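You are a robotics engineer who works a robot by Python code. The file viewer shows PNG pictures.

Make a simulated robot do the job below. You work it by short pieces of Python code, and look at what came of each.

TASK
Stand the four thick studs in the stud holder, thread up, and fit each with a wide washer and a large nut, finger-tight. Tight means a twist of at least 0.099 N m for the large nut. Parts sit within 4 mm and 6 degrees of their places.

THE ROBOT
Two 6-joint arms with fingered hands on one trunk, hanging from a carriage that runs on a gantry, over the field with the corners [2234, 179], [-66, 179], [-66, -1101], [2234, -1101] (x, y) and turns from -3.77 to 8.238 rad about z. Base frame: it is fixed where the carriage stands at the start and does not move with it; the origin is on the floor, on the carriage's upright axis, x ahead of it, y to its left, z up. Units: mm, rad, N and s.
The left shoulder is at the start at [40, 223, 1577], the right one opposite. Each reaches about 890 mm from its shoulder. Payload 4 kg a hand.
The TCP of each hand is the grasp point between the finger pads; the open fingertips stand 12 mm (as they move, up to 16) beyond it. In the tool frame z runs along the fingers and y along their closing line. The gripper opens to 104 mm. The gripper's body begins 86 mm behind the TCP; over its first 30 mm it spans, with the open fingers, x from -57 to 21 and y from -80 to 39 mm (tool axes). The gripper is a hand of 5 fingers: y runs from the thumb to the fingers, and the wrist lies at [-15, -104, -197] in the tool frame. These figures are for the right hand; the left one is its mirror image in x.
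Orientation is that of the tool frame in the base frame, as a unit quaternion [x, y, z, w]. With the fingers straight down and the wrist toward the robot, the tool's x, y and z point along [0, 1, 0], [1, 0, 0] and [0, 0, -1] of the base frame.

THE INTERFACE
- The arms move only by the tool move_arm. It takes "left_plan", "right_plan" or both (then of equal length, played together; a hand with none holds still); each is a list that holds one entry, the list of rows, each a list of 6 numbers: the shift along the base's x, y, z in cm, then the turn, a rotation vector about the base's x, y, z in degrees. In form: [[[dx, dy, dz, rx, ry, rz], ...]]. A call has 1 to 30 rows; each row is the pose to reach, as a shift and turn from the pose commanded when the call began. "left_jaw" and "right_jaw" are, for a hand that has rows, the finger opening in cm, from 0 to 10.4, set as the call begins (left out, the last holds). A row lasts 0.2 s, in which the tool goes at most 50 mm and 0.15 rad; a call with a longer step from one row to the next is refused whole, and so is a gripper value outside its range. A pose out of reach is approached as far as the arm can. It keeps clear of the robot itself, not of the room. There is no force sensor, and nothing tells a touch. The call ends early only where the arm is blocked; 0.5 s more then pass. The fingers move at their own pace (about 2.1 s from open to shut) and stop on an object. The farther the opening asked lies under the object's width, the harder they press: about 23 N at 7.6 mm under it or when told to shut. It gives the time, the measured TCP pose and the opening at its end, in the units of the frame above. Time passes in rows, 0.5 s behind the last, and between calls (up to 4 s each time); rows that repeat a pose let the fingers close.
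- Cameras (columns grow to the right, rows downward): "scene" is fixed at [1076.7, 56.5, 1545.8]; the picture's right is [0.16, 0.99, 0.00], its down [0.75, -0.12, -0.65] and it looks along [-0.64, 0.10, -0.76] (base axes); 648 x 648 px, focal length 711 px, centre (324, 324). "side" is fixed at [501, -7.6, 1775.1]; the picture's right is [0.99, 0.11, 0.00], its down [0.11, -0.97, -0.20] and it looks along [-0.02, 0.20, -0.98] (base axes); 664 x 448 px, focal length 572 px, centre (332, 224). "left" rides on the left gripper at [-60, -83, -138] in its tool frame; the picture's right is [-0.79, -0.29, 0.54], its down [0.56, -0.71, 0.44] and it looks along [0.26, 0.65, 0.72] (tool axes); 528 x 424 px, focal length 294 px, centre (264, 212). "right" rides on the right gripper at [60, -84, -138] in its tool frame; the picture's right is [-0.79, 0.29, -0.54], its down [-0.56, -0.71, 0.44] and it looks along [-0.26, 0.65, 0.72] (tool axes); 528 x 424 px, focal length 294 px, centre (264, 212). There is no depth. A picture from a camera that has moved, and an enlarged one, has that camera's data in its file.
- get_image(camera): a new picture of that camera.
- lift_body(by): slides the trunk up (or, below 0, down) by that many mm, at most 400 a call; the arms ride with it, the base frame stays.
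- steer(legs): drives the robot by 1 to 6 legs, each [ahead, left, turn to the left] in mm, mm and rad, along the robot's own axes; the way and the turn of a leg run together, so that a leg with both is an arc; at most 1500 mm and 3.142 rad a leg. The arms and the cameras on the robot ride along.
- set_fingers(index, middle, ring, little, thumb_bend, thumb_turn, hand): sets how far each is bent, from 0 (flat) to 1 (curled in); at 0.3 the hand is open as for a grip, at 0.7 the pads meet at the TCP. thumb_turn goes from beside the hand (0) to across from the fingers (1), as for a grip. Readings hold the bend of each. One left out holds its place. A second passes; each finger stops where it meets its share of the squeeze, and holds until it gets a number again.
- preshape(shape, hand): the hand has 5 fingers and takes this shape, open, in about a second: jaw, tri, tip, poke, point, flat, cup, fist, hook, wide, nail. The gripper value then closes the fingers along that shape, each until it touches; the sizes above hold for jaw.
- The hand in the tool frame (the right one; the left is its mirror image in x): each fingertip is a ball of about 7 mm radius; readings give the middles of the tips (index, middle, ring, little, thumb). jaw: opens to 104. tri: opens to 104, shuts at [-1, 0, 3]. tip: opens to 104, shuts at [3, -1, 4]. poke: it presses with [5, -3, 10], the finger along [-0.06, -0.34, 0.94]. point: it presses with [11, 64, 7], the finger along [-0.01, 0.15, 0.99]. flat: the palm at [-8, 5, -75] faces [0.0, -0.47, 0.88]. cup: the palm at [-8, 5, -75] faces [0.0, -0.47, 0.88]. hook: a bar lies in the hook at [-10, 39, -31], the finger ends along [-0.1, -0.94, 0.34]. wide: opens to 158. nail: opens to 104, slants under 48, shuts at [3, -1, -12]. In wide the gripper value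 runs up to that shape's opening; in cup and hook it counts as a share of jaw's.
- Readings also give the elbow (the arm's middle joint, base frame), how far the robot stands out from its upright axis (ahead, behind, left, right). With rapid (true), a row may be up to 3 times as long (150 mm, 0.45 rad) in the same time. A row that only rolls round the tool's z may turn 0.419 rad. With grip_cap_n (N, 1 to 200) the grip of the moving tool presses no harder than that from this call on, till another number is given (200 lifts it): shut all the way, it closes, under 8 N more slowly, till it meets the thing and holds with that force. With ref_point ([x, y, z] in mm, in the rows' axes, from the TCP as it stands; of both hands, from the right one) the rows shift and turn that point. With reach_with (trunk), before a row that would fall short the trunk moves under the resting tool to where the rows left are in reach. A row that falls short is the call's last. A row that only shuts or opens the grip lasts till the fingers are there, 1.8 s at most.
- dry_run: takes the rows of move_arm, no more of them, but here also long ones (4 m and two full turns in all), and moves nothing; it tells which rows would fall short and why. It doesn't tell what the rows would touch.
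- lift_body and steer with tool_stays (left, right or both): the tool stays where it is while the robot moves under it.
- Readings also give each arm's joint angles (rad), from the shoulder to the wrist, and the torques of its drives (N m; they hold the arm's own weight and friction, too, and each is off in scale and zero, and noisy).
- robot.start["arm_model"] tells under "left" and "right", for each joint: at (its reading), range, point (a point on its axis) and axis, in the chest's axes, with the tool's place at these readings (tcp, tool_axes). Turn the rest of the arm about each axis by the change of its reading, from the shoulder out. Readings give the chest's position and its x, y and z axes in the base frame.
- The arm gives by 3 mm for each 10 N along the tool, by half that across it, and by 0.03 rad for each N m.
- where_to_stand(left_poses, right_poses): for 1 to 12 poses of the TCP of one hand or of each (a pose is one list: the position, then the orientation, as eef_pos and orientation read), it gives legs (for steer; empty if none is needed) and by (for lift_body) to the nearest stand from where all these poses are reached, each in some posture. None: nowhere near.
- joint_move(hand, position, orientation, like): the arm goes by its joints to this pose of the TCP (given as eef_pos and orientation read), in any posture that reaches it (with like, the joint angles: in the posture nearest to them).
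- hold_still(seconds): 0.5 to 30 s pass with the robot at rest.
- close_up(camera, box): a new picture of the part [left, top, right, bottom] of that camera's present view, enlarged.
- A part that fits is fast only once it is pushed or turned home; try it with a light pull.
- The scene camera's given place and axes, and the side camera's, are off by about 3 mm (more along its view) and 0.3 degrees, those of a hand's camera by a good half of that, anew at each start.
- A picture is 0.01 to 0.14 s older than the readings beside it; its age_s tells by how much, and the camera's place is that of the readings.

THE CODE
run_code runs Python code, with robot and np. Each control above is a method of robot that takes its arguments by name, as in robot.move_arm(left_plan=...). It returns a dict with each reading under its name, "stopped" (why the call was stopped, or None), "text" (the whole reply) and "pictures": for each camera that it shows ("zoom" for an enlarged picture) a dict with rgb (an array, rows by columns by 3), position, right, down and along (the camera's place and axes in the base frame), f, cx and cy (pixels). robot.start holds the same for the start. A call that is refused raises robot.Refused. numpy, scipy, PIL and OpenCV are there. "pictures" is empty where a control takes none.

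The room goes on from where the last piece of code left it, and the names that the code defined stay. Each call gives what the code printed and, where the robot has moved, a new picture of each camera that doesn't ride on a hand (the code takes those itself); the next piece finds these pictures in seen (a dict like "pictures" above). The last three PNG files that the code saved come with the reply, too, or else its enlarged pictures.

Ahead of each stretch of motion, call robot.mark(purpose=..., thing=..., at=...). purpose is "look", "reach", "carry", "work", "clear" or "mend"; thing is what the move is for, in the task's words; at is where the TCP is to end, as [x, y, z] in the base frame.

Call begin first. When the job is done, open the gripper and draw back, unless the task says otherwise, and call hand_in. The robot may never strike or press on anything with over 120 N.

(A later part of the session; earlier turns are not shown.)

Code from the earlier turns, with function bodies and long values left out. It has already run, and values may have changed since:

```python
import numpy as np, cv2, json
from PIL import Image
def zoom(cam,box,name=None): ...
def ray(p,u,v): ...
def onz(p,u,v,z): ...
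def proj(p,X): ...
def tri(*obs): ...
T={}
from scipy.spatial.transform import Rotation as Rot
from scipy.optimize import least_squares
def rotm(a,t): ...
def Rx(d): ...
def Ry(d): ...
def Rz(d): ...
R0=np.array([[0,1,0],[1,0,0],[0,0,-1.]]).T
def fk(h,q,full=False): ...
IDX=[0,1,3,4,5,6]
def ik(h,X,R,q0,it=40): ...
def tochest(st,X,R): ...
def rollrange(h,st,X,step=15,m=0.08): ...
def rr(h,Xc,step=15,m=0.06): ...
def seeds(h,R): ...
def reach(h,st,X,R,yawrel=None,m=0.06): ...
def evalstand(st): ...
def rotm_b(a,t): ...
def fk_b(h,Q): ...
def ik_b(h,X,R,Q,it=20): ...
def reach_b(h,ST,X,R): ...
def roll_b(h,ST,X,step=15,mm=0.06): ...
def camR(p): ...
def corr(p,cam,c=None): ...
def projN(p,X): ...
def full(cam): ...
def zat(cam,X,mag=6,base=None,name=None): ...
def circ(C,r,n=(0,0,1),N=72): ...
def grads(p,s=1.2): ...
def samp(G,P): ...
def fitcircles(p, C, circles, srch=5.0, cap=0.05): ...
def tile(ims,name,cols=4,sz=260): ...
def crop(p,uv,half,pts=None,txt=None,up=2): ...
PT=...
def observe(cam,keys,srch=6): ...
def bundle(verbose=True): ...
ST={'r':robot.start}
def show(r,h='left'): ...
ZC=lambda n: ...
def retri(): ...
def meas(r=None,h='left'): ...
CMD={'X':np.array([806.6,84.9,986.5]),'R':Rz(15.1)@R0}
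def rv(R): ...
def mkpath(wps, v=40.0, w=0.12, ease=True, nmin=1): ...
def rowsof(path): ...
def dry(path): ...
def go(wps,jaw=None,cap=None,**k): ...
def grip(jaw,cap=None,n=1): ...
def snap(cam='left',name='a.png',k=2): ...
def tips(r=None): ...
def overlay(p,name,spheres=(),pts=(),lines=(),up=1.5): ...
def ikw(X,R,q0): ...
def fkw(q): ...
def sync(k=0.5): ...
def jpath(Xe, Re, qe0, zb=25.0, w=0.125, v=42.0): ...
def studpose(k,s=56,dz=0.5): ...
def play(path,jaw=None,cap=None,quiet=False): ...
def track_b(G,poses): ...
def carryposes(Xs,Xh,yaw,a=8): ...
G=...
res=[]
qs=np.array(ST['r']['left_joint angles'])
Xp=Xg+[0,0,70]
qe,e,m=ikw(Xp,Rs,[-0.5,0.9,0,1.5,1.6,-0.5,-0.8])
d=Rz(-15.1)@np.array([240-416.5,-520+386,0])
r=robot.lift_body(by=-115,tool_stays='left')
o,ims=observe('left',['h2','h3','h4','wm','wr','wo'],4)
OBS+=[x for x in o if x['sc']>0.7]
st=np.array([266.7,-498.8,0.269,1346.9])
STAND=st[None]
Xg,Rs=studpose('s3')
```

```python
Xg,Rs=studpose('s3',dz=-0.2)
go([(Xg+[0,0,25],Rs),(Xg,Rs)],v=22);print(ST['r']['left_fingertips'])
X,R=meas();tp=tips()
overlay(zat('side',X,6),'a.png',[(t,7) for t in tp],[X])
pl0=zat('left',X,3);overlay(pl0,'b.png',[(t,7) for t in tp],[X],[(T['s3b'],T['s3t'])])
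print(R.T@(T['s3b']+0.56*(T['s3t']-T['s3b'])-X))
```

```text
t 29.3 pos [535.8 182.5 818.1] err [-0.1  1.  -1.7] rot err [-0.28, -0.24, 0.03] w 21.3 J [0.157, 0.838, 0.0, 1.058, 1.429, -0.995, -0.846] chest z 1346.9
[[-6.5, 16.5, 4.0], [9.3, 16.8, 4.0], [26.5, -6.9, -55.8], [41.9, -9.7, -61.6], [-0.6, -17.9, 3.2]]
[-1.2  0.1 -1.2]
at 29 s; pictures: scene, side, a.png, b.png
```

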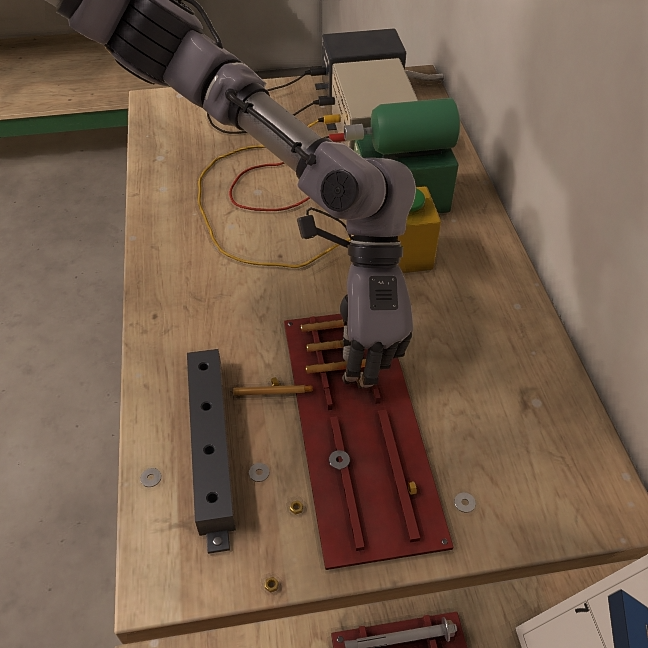

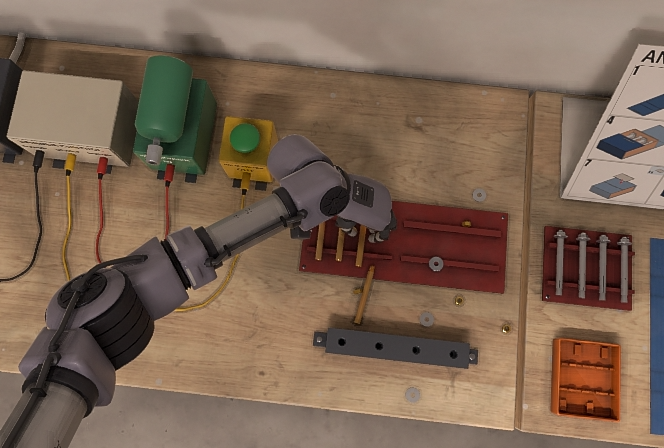

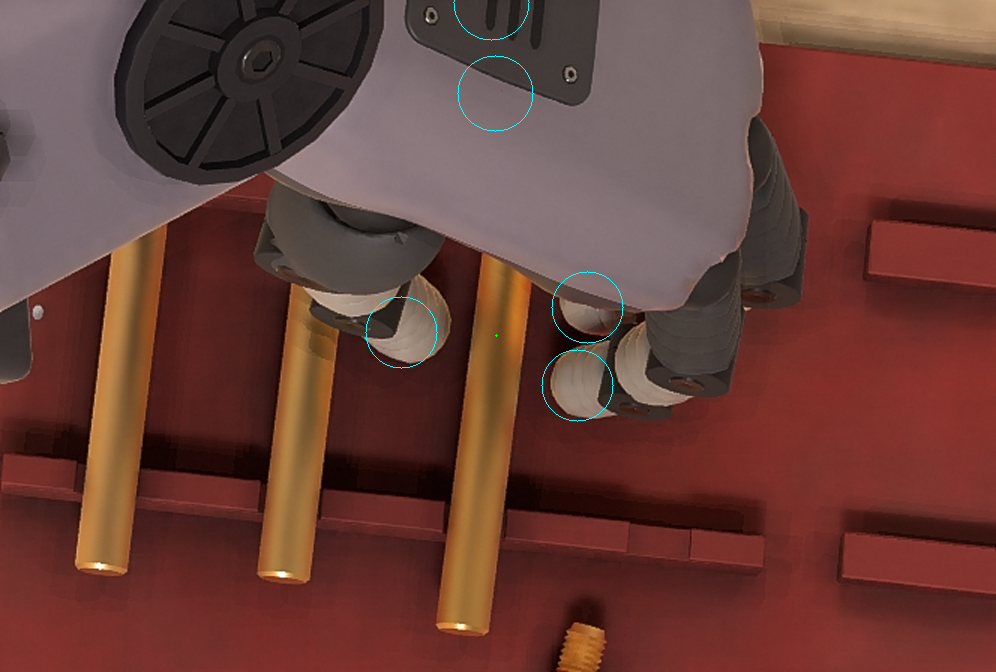

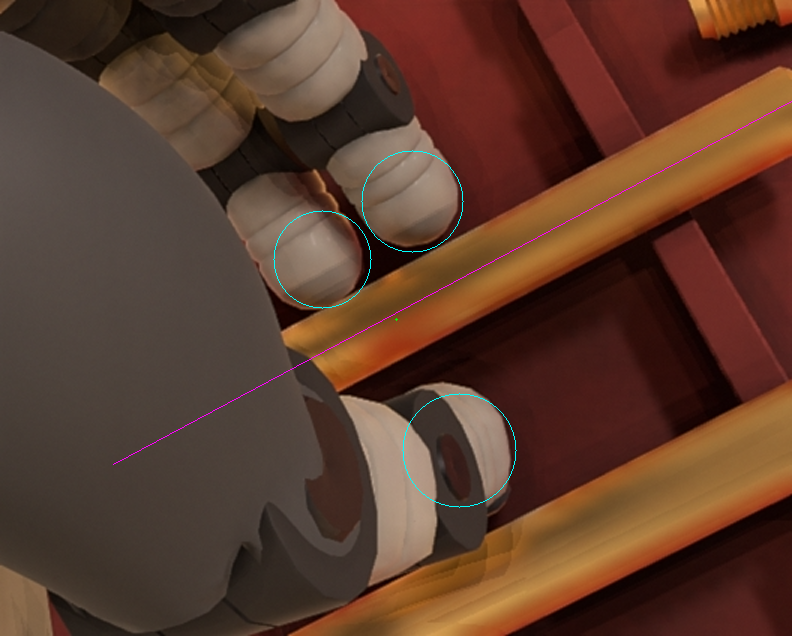

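```python
from scipy.optimize import minimize
def cylpts(p,Bp,u,s0,s1,r=5.,end=True,n=24):
    u=u/np.linalg.norm(u);v=Bp+u*(s0+s1)/2-p['position'];v-=u*(v@u);D=np.linalg.norm(v);v/=D;w=np.cross(u,v)
    c=r/D;sn=np.sqrt(1-c*c);ss=np.linspace(s0,s1,n)[:,None];P=[];N=[]
    for sg in(-1,1):
        L=projN(p,Bp+u*ss+r*(sg*sn*w-c*v));t=L[-1]-L[0];t/=np.linalg.norm(t);P.append(L);N.append(np.tile([t[1],-t[0]],(n,1)))
    if end:
        # outline of the lower end: the half of its rim that lies farthest from the rest of the stud in the picture
        sg=1 if (Bp-p['position'])@u>0 else -1
        a=np.linspace(-1.1,1.1,14)[:,None];L=projN(p,Bp+(r-0.5)*(np.sin(a)*w+sg*np.cos(a)*v)*1.0)
        L2=projN(p,Bp+(r-0.5)*(np.sin(a)*w-sg*np.cos(a)*v));m=proj(p,Bp+u*20)
        if np.linalg.norm(L2.mean(0)-m)>np.linalg.norm(L.mean(0)-m): L=L2
        t=np.gradient(L,axis=0);t/=np.linalg.norm(t,axis=1)[:,None];P.append(L);N.append(np.c_[t[:,1],-t[:,0]])
    return np.vstack(P),np.vstack(N)
def fitstud(views,B0,u0,tries=12,sp=2.0,seed=0):
    # views: (picture, s0, s1, end)
    u0=np.array(u0,float)/np.linalg.norm(u0);a=np.cross(u0,[0.3,0.5,0.8]);a/=np.linalg.norm(a);b=np.cross(u0,a)
    un=lambda x:(B0+x[:3],(u0*50+a*(x[3]-x[:3]@a)+b*(x[4]-x[:3]@b)))
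    ppm=[p['f']/((B0-p['position'])@p['along']) for p,*_ in views]
    GS={s:[grads(v[0],max(0.9,s*k)) for v,k in zip(views,ppm)] for s in(0.9,0.25)}
    def cost(x,s):
        Bp,u=un(x);c=0
        for (p,s0,s1,end),(gx,gy),k in zip(views,GS[s],ppm):
            P,N=cylpts(p,Bp,u,s0,s1,end=end)
            e=np.linalg.norm(samp(gx,P)*N[:,0:1]+samp(gy,P)*N[:,1:2],axis=-1)*max(0.9,s*k)
            c-=np.tanh(e/0.3).mean()
        return c+0.0005*x@x
    rng=np.random.default_rng(seed);X0=[np.zeros(5)]+[rng.normal(0,sp,5) for _ in range(400)];X0=sorted(X0,key=lambda x:cost(x,0.9))[:4];best=None
    for x in X0:
        for s,d in((0.9,1.0),(0.25,0.3)):
            x=minimize(cost,x,args=(s,),method='Nelder-Mead',options=dict(initial_simplex=np.vstack([x,x+d*np.eye(5)]),xatol=0.02,fatol=1e-4)).x
        c=cost(x,0.25)
        if best is None or c<best[0]: best=(c,x)
    Bp,u=un(best[1]);u/=np.linalg.norm(u);ims=[]
    for p,s0,s1,end in views:
        im=cv2.resize(p['rgb'],None,fx=1.5,fy=1.5,interpolation=cv2.INTER_CUBIC)
        for q in cylpts(p,Bp,u,s0,s1,end=end)[0]: cv2.circle(im,(int(q[0]*1.5),int(q[1]*1.5)),1,(0,255,0),-1)
        c=(proj(p,Bp+u*(s0+s1)/2)*1.5).astype(int);im=cv2.copyMakeBorder(im,260,260,260,260,cv2.BORDER_CONSTANT);c=np.clip(c,0,[im.shape[1]-520,im.shape[0]-520]);ims.append(im[c[1]:c[1]+520,c[0]:c[0]+520])
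    Image.fromarray(np.hstack(ims)).save('fit.png')
    return Bp,u,-best[0]/len(views)
def studinhand(Bt,ut,cams=(('left',3),('side',6),('scene',6)),s1=34):
    X,R=meas();B0=X+R@Bt;u0=R@ut
    views=[(zat(c,B0+u0*20,m),3,s1,True) for c,m in cams]
    Bp,u,sc=fitstud(views,B0,u0);Bt=R.T@(Bp-X);ut=R.T@u
    print('bottom',Bp,'dir*100',u*100,'| tool',Bt,ut*100,'at pinch',Bt-ut*Bt[0]/ut[0],'score',round(sc,2))
    return Bp,u,Bt,ut
Bt=R.T@(T['s3b']-X);ut=R.T@(T['s3t']-T['s3b']);ut/=np.linalg.norm(ut)
studinhand(Bt,ut)
grip(0,cap=8);print(ST['r']['left_fingertips'])
robot.mark(purpose='carry',thing='thick stud',at=[700,-2,862])
go([(Xg+[0,0,32],Rs)],v=12);print(ST['r']['left_fingertips'])
Bp,u,Bt,ut=studinhand(Bt,ut)
zat('left',meas()[0],3,name='b')
```

```text
bottom [534.7 124.9 819. ] dir*100 [  2.  100.    0.6] | tool [-57.1   0.    7.4] [ 98.9   0.1 -15. ] at pinch [ 0.   0.1 -1.3] score 0.8
t 30.6 pos [535.7 182.8 818.4] err [-0.2  1.3 -1.4] rot err [-0.2, -0.16, 0.02] w 2.7 J [0.155, 0.84, 0.0, 1.061, 1.428, -0.993, -0.845] chest z 1346.9
[[-6.5, 9.2, 3.4], [10.0, 7.4, 4.3], [26.0, -6.6, -56.6], [42.3, -10.1, -63.5], [-0.6, -9.8, 2.7]]
t 31.9 pos [534.5 181.8 852.7] err [-1.4  0.3  0.9] rot err [-0.2, -0.16, 0.02] w 0.3 J [0.08, 0.915, 0.0, 1.199, 1.459, -0.986, -0.733] chest z 1346.9
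[[-6.2, 5.3, 4.2], [10.3, 2.4, 3.1], [26.9, -6.7, -62.4], [42.1, -7.5, -68.5], [0.2, -7.5, 1.8]]
bottom [530.3 127.2 838.6] dir*100 [ 9.3 92.2 37.6] | tool [-52.2  -3.2  21.7] [ 86.1   7.6 -50.3] at pinch [ 0.   1.4 -8.8] score 0.75
at 32 s; pictures: scene, side, fit.png, b.png
```

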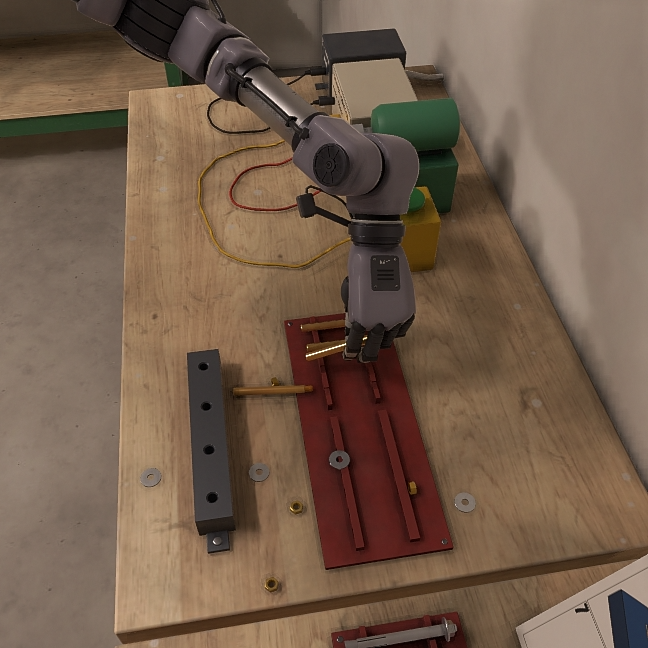

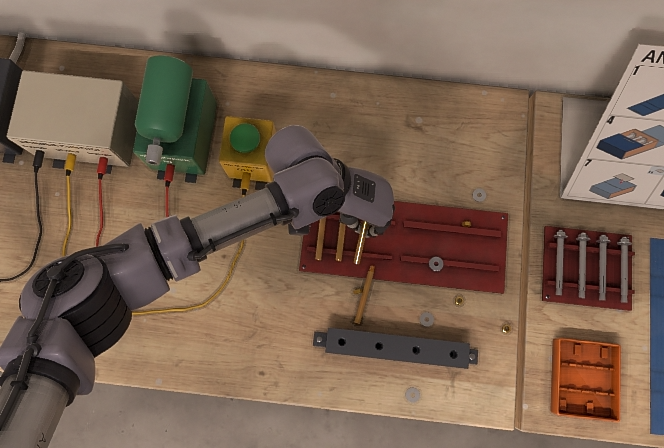

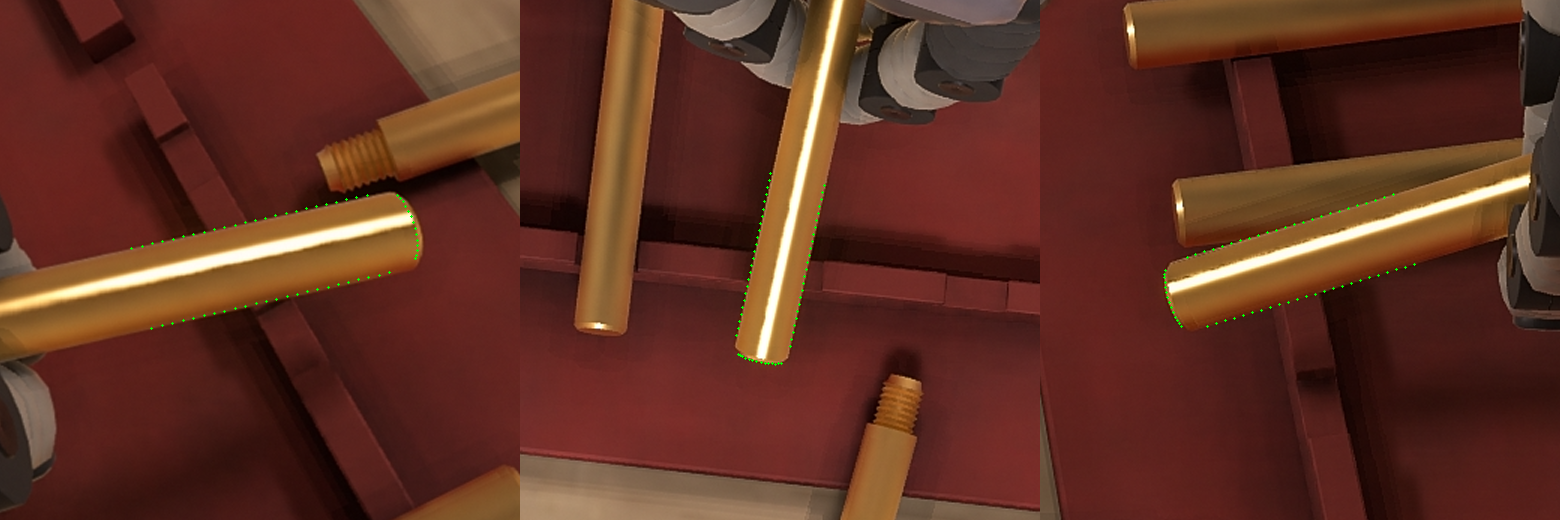

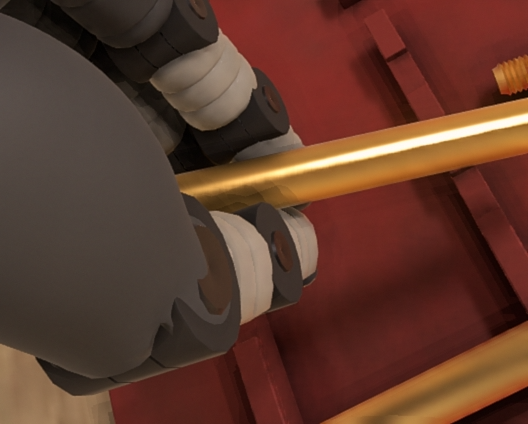

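```python
robot.mark(purpose='mend',thing='thick stud',at=[536.5,181.5,818.5])
Rs2=Rz(2.0)@Rs
go([(Xg+[0.8,0,-0.8],Rs2)],v=8);print(ST['r']['left_fingertips'])
X,R=meas()
Bp,u,Bt,ut=studinhand(R.T@(T['s3b']-X),R.T@np.array([0.02,1,0.07]))
```

```text
t 33.4 pos [537.4 181.7 819.5] err [0.7 0.2 0.5] rot err [0.06, -0.26, 0.06] w 0.2 J [0.134, 0.838, 0.0, 1.089, 1.41, -0.96, -0.792] chest z 1346.9
[[-6.1, 5.0, 4.5], [10.3, 2.4, 3.1], [26.9, -6.7, -62.4], [42.1, -7.5, -68.5], [0.2, -7.5, 1.8]]
bottom [531.2 124.8 814.7] dir*100 [12.6 96.9 21.4] | tool [-55.6  -7.1  12.6] [ 92.8  14.3 -34.5] at pinch [ 0.   1.4 -8.1] score 0.76
at 33 s; pictures: scene, side, fit.png
```

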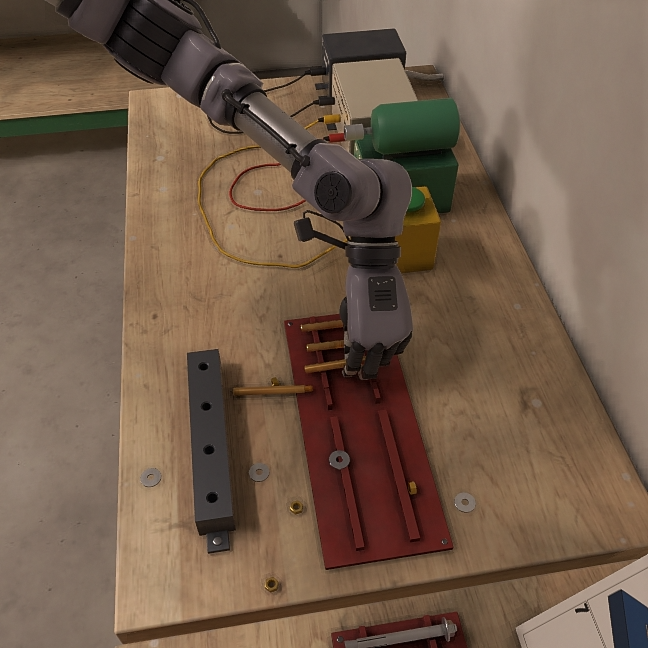

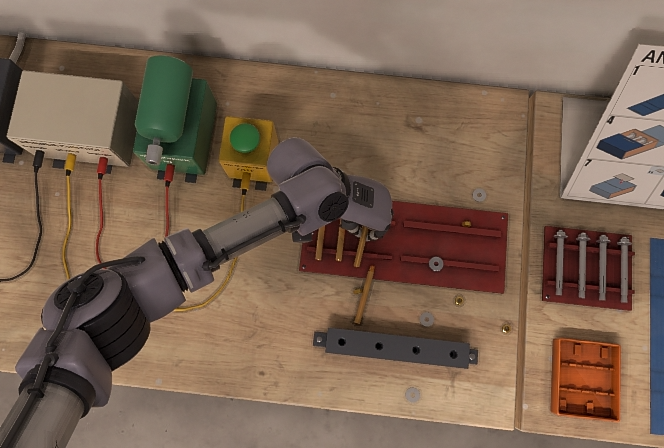

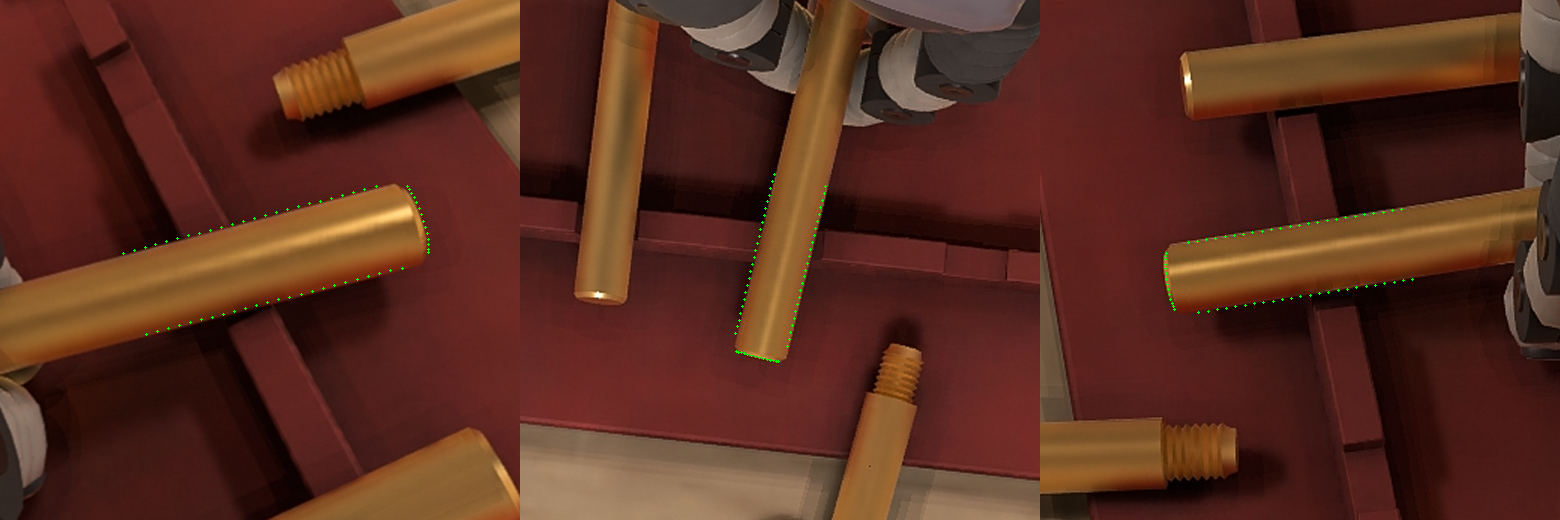

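```python
go([(CMD['X']+[-2.8,0,-2.5],CMD['R'])],v=3)
grip(19,n=2);print(ST['r']['left_fingertips'])
X,R=meas()
Bp,u,Bt,ut=studinhand(R.T@(T['s3b']-X),R.T@np.array([0.02,1,0.0]))
```

```text
t 34.3 pos [538.2 182.6 818.8] err [4.3 1.1 2.3] rot err [0.22, -0.43, -0.09] w 0.0 J [0.131, 0.838, 0.0, 1.087, 1.414, -0.955, -0.799] chest z 1347.0
t 36.2 pos [536.5 182.9 817.7] err [2.6 1.4 1.2] rot err [0.22, -0.43, -0.09] w 24.0 J [0.129, 0.84, 0.0, 1.087, 1.417, -0.953, -0.801] chest z 1346.9
[[-7.1, 16.8, 3.7], [9.7, 19.7, 2.5], [25.9, -7.6, -56.1], [42.2, -8.9, -61.1], [0.0, -15.8, 1.5]]
bottom [533.1 124.3 819.4] dir*100 [ 3.7 99.9  0.2] | tool [-58.2  -4.2   6.2] [ 98.9   5.  -13.7] at pinch [ 0.  -1.2 -1.9] score 0.84
at 36 s; pictures: scene, side, fit.png
```

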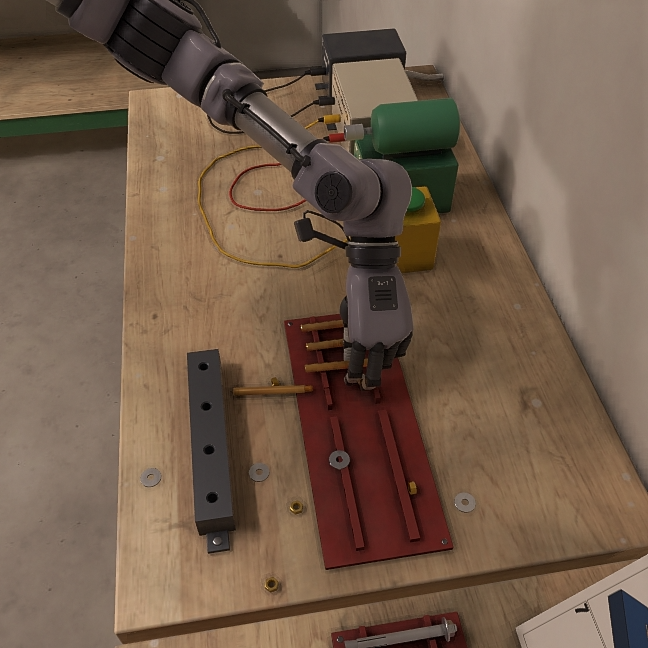

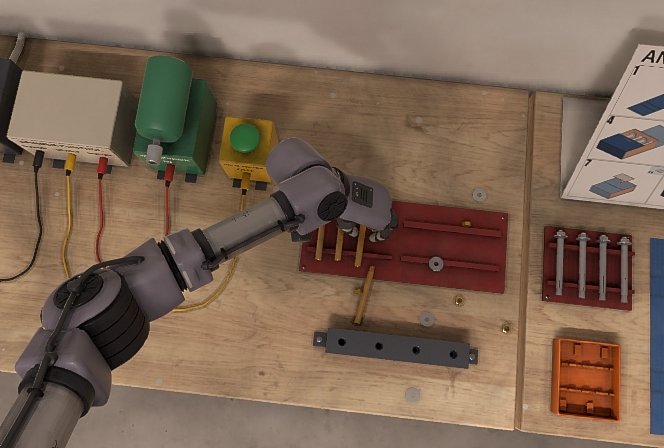

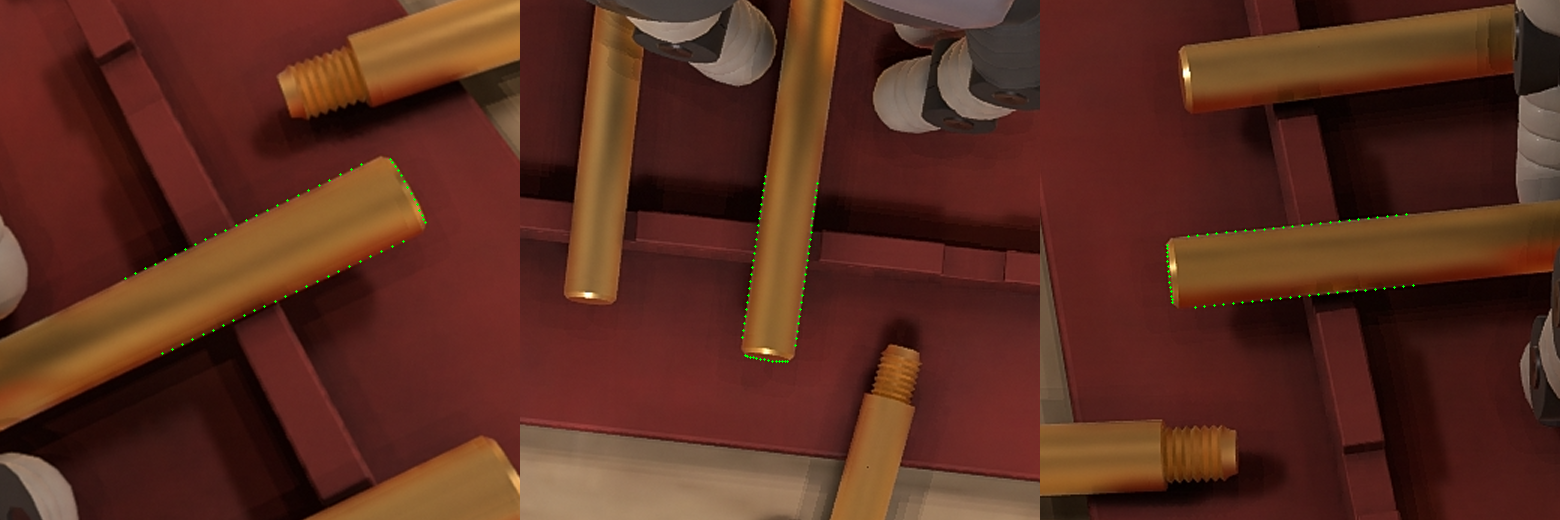

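```python
T3=(Bp.copy(),u.copy())
sync(0.35)
Rg=Rx(-4)@R0
def gpose(Bp,u,s=52,dz=2.3):
    X=Bp+u*s;X[2]=819.4+dz;return X,Rz(np.degrees(np.arctan2(-u[0],u[1])))@Rg
Xg,Rs=gpose(*T3);print(Xg)
robot.mark(purpose='mend',thing='thick stud',at=Xg.tolist())
go([(Xg,Rs)],v=4,w=0.04);print(ST['r']['left_fingertips'])
X,R=meas()
Bp,u,Bt,ut=studinhand(R.T@(T3[0]-X),R.T@T3[1])
def locate(keys,srch=3,verbose=True):
    # true tool pose from the hand camera's view of known marks, with the reading as a weak prior
    o,ims=observe('left',keys,srch);o=[x for x in o if x['sc']>0.72]
    X,R=meas()
    if not o: return X,R,o
    def cam(x,ob):
        p=corr(ob['p'],'left');dR=Rot.from_rotvec(x[3:]/200).as_matrix();q=dict(p);q['position']=X+x[:3]+dR@(p['position']-X)
        for k in('right','down','along'): q[k]=dR@p[k]
        return q
    def res(x):
        r=[x[:3]/0.7,x[3:]/0.35]
        for ob in o:
            p=cam(x,ob);r.append((proj(p,PT[ob['k']])-ob['uv'])*((PT[ob['k']]-p['position'])@p['along'])/p['f']/0.12)
        return np.concatenate(r)
    s=least_squares(res,np.zeros(6),loss='soft_l1',f_scale=2.)
    if verbose: print('located with',[x['k'] for x in o],'shift',s.x[:3],'turn',np.round(np.degrees(s.x[3:]/200),2).tolist(),'cost',round(s.cost,1))
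    return X+s.x[:3],Rot.from_rotvec(s.x[3:]/200).as_matrix()@R,o
Xt,Rt,o=locate(['h2','h3','h4','wm','wr']);print('stud in tool',Rt.T@(T3[0]+52*T3[1]-Xt))
overlay(zat('left',X,3),'b.png',[(t,7) for t in tips()],[X])
```

```text
[535.  176.3 821.7]
t 37.3 pos [533.6 175.7 821.2] err [-1.4 -0.6 -0.5] rot err [0.03, 0.02, 0.24] w 17.9 J [0.059, 0.85, 0.0, 1.197, 1.361, -0.913, -0.77] chest z 1346.9
[[-7.1, 16.8, 4.3], [9.6, 16.0, 4.5], [25.9, -7.6, -56.1], [42.6, -10.0, -61.8], [-0.3, -17.2, 2.5]]
bottom [530.3 121.5 817.5] dir*100 [14.9 98.8  4.1] | tool [-53.9  -1.5   7.5] [ 98.7  11.7 -11. ] at pinch [0.  4.8 1.5] score 0.68
located with ['h2', 'wm', 'wr'] shift [ 0.6 -1.1  0.8] turn [-0.06, -0.04, -0.01] cost 2.5
stud in tool [1.9 0.8 2.3]
at 37 s; pictures: scene, side, fit.png, b.png
```

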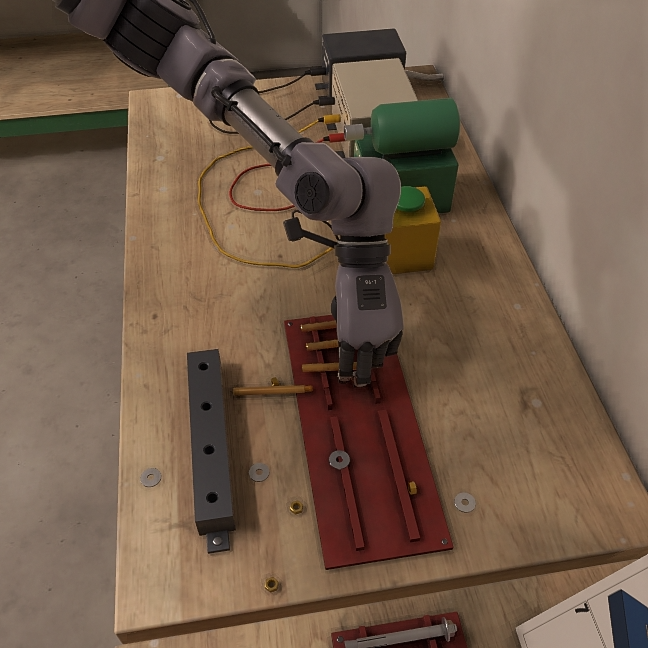

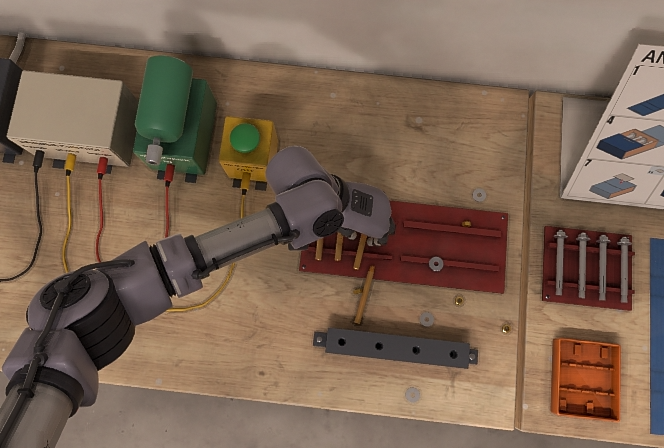

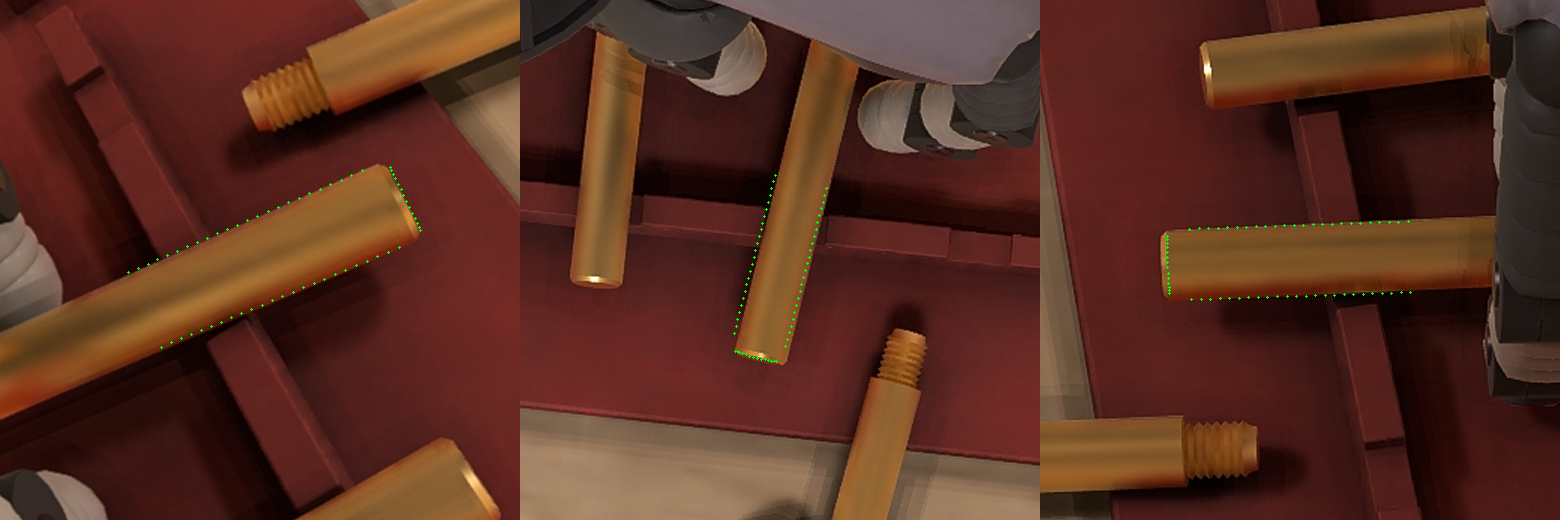

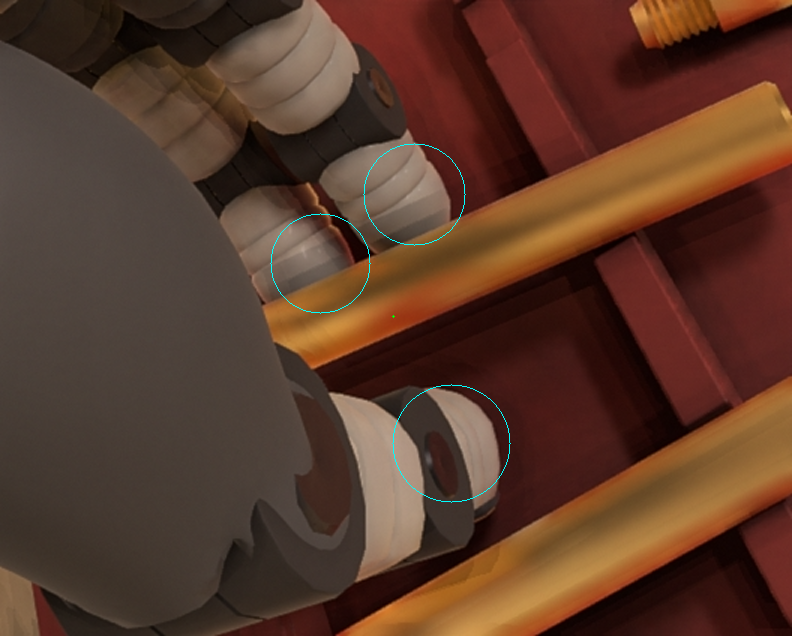

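```python
grip(13,cap=4);print(ST['r']['left_fingertips'])
X,R=meas()
Bp,u,Bt,ut=studinhand(R.T@(T3[0]+[-1,-3,0]-X),R.T@np.array([0.06,1,0.01]))
Xt,Rt,o=locate(['h2','h3','h4','wm','wr']);b_=Rt.T@(Bp-Xt);u_=Rt.T@u;print('stud in tool',b_-u_*b_[0]/u_[0],u_*100)
overlay(zat('left',X,3),'b.png',[(t,7) for t in tips()],[X])
```

```text
t 38.2 pos [533.4 175.7 821.1] err [-1.6 -0.6 -0.6] rot err [-0.05, -0.06, 0.4] w 15.8 J [0.059, 0.85, 0.0, 1.197, 1.363, -0.913, -0.77] chest z 1346.9
[[-7.0, 14.8, 4.4], [10.2, 13.1, 3.3], [25.8, -6.5, -57.0], [42.6, -10.0, -61.8], [0.0, -12.9, 2.3]]
bottom [531.4 121.3 818.3] dir*100 [10.4 99.4  4.2] | tool [-54.1  -0.4   6.6] [ 99.1   7.4 -11.2] at pinch [0.  3.7 0.5] score 0.66
located with ['h2', 'wm', 'wr'] shift [ 0.7 -1.2  0.8] turn [-0.06, -0.04, -0.02] cost 2.8
stud in tool [0.  2.9 1.4] [ 99.1   7.4 -11.3]
at 38 s; pictures: scene, side, fit.png, b.png
```

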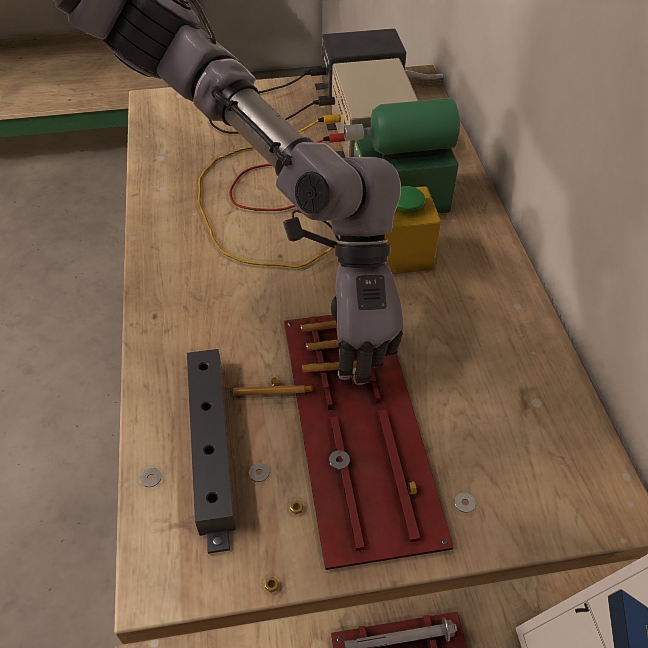

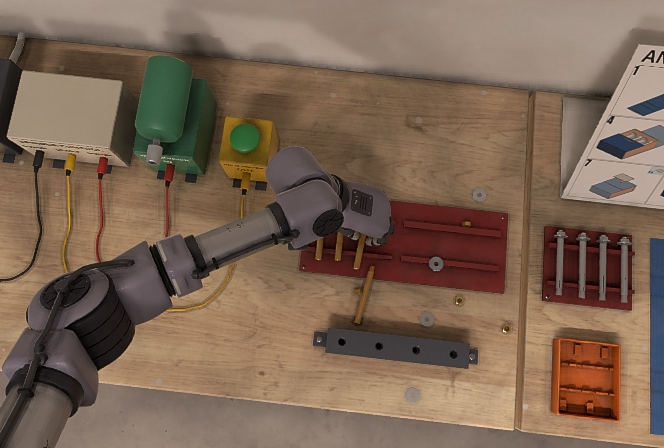

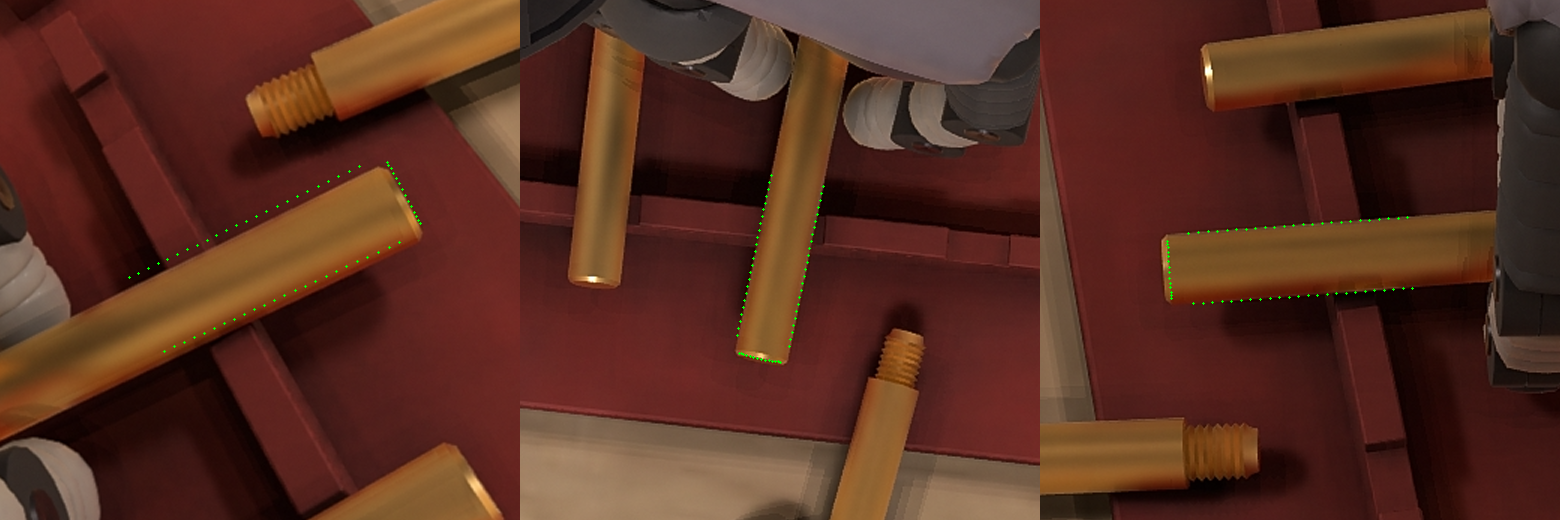

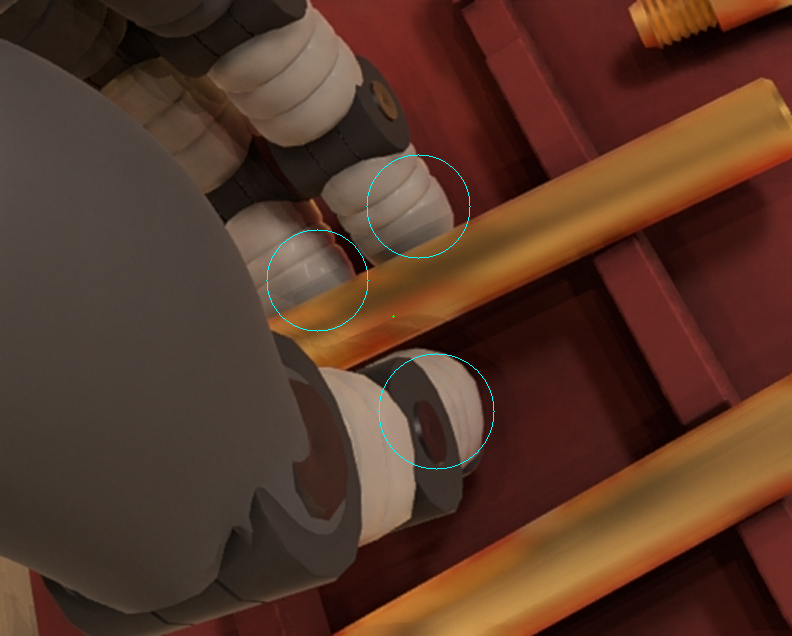

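```python
def movecam(p,X,R,Xt,Rt):
    dR=Rt@R.T;q=dict(p);q['position']=Xt+dR@(p['position']-X)
    for k in('right','down','along'): q[k]=dR@p[k]
    return q
LM=['h1','h2','h3','h4','wm','wr','wo']
def studinhand(Bt,ut,cams=(('left',3),('side',6),('scene',6)),s1=34,keys=None,sp=2.0):
    X,R=meas();Xt,Rt,o=locate(keys or LM);B0=Xt+Rt@Bt;u0=Rt@ut
    views=[]
    for c,m in cams:
        p=zat(c,B0+u0*20/np.linalg.norm(u0),m)
        if p is not None: views.append((movecam(p,X,R,Xt,Rt) if c=='left' else p,3,s1,True))
    Bp,u,sc=fitstud(views,B0,u0,sp=sp);Bt=Rt.T@(Bp-Xt);ut=Rt.T@u
    print('bottom',Bp,'dir*100',u*100,'| tool',Bt,ut*100,'at pinch',Bt-ut*Bt[0]/ut[0],'score',round(sc,2))
    return Bp,u,Bt,ut
Bp,u,Bt,ut=studinhand(Bt,ut)
pa=zat('left',meas()[0],3)
grip(0,cap=4);print(ST['r']['left_fingertips'])
pb=zat('left',meas()[0],3)
Bp,u,Bt,ut=studinhand(Bt,ut)
robot.mark(purpose='carry',thing='thick stud',at=[700,-2,862])
go([(CMD['X']+[0,0,15],CMD['R'])],v=8);print(ST['r']['left_fingertips'])
pc=zat('left',meas()[0],3)
Bp,u,Bt,ut=studinhand(Bt,ut)
Image.fromarray(np.hstack([pa['rgb'],pb['rgb'],pc['rgb']])).save('b.png')
```

```text
located with ['h2', 'wm', 'wr'] shift [ 0.7 -1.2  0.8] turn [-0.06, -0.04, -0.02] cost 2.8
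bottom [531.5 120.5 818.5] dir*100 [ 9.8 99.4  4.3] | tool [-53.6  -1.    7.3] [ 99.1   6.8 -11.4] at pinch [0.  2.7 1.1] score 0.85
t 39.5 pos [533.4 175.5 820.9] err [-1.6 -0.8 -0.8] rot err [-0.05, -0.06, 0.4] w 5.6 J [0.059, 0.85, 0.0, 1.197, 1.363, -0.913, -0.77] chest z 1346.9
[[-5.9, 10.9, 3.9], [10.4, 9.0, 4.0], [26.2, -7.1, -60.1], [42.1, -9.9, -66.2], [0.3, -9.2, 3.4]]
located with ['h2', 'wm', 'wr'] shift [ 0.6 -1.2  0.8] turn [-0.07, -0.04, -0.0] cost 2.6
bottom [536.8 120.3 818.5] dir*100 [-1.  99.9  4.1] | tool [-53.5   4.4   7. ] [ 99.3  -4.  -11.3] at pinch [0.  2.3 0.9] score 0.85
t 40.5 pos [534.1 176.  836.7] err [-0.9 -0.3  0. ] rot err [-0.05, -0.06, 0.4] w 3.7 J [0.021, 0.89, 0.0, 1.264, 1.377, -0.906, -0.716] chest z 1346.9
[[-6.1, 9.0, 2.8], [10.0, 6.0, 3.2], [26.9, -6.1, -60.8], [41.9, -9.0, -66.7], [1.5, -8.2, 3.0]]
located with ['h2', 'wm', 'wr'] shift [ 0.3 -0.1  0. ] turn [0.01, -0.03, -0.01] cost 0.2
bottom [536.  123.1 836.4] dir*100 [-9.4 99.4 -5.5] | tool [-52.6   3.2   4.1] [ 99.2 -12.4  -1.5] at pinch [ 0.  -3.4  3.3] score 0.38
at 41 s; pictures: scene, side, fit.png, b.png
```

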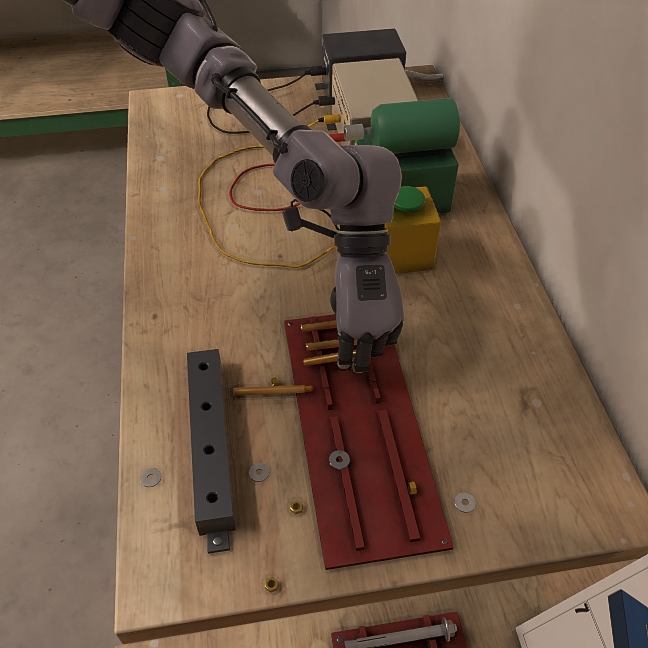

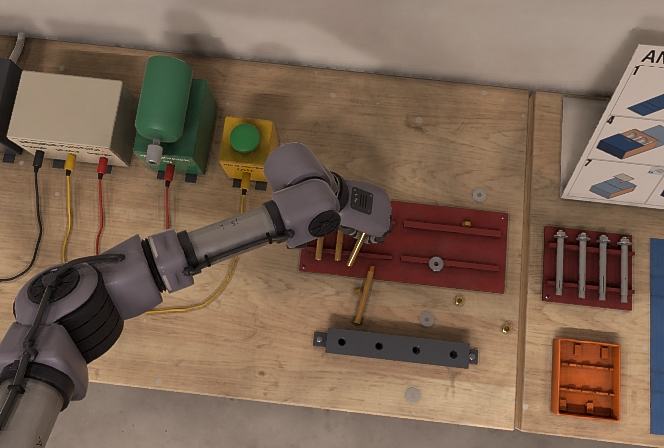

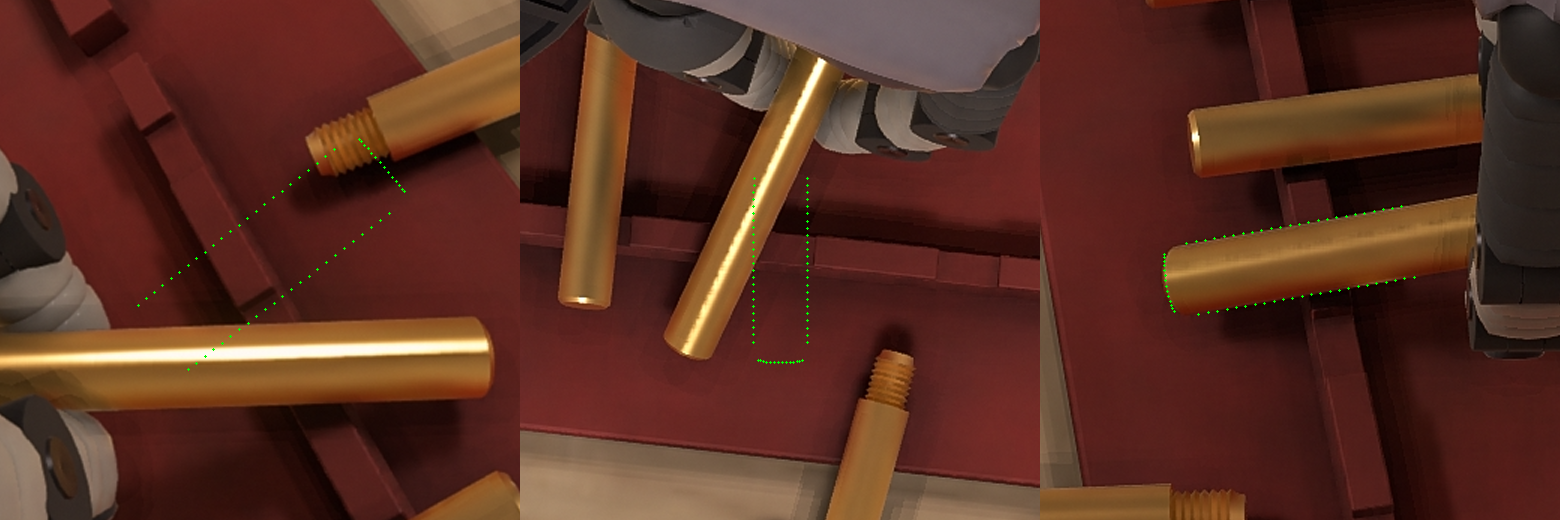

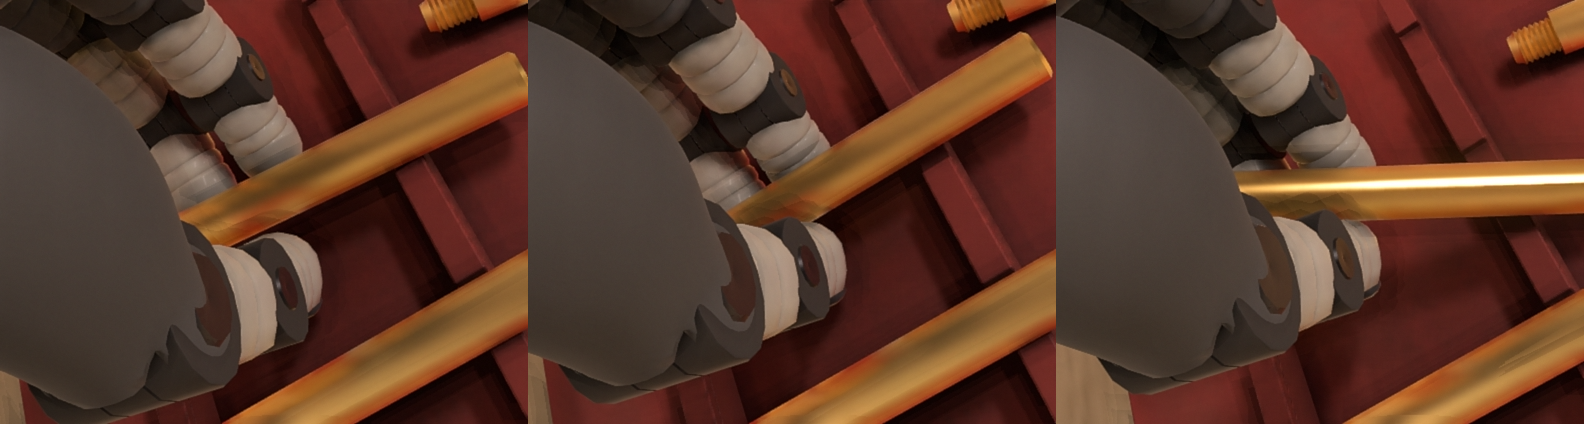

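```python
Bp,u,Bt,ut=studinhand(np.array([-48,-14,17.]),np.array([0.88,0.28,-0.37]),sp=3.5)
print(ST['r']['left_bend'])
X,R=meas();overlay(zat('left',X,3),'b.png',[(t,7) for t in tips()],[X])
```

```text
located with ['h2', 'wm', 'wr'] shift [ 0.4 -0.1  0. ] turn [0.0, -0.03, -0.02] cost 0.3
bottom [519.  126.2 814. ] dir*100 [30.  84.  45.2] | tool [-48.4 -14.   26.1] [ 81.5  27.5 -51. ] at pinch [ 0.   2.3 -4.2] score 0.88
[0.7, 0.71, 0.99, 1.0, 0.69, 1.0]
at 41 s; pictures: fit.png, b.png
```

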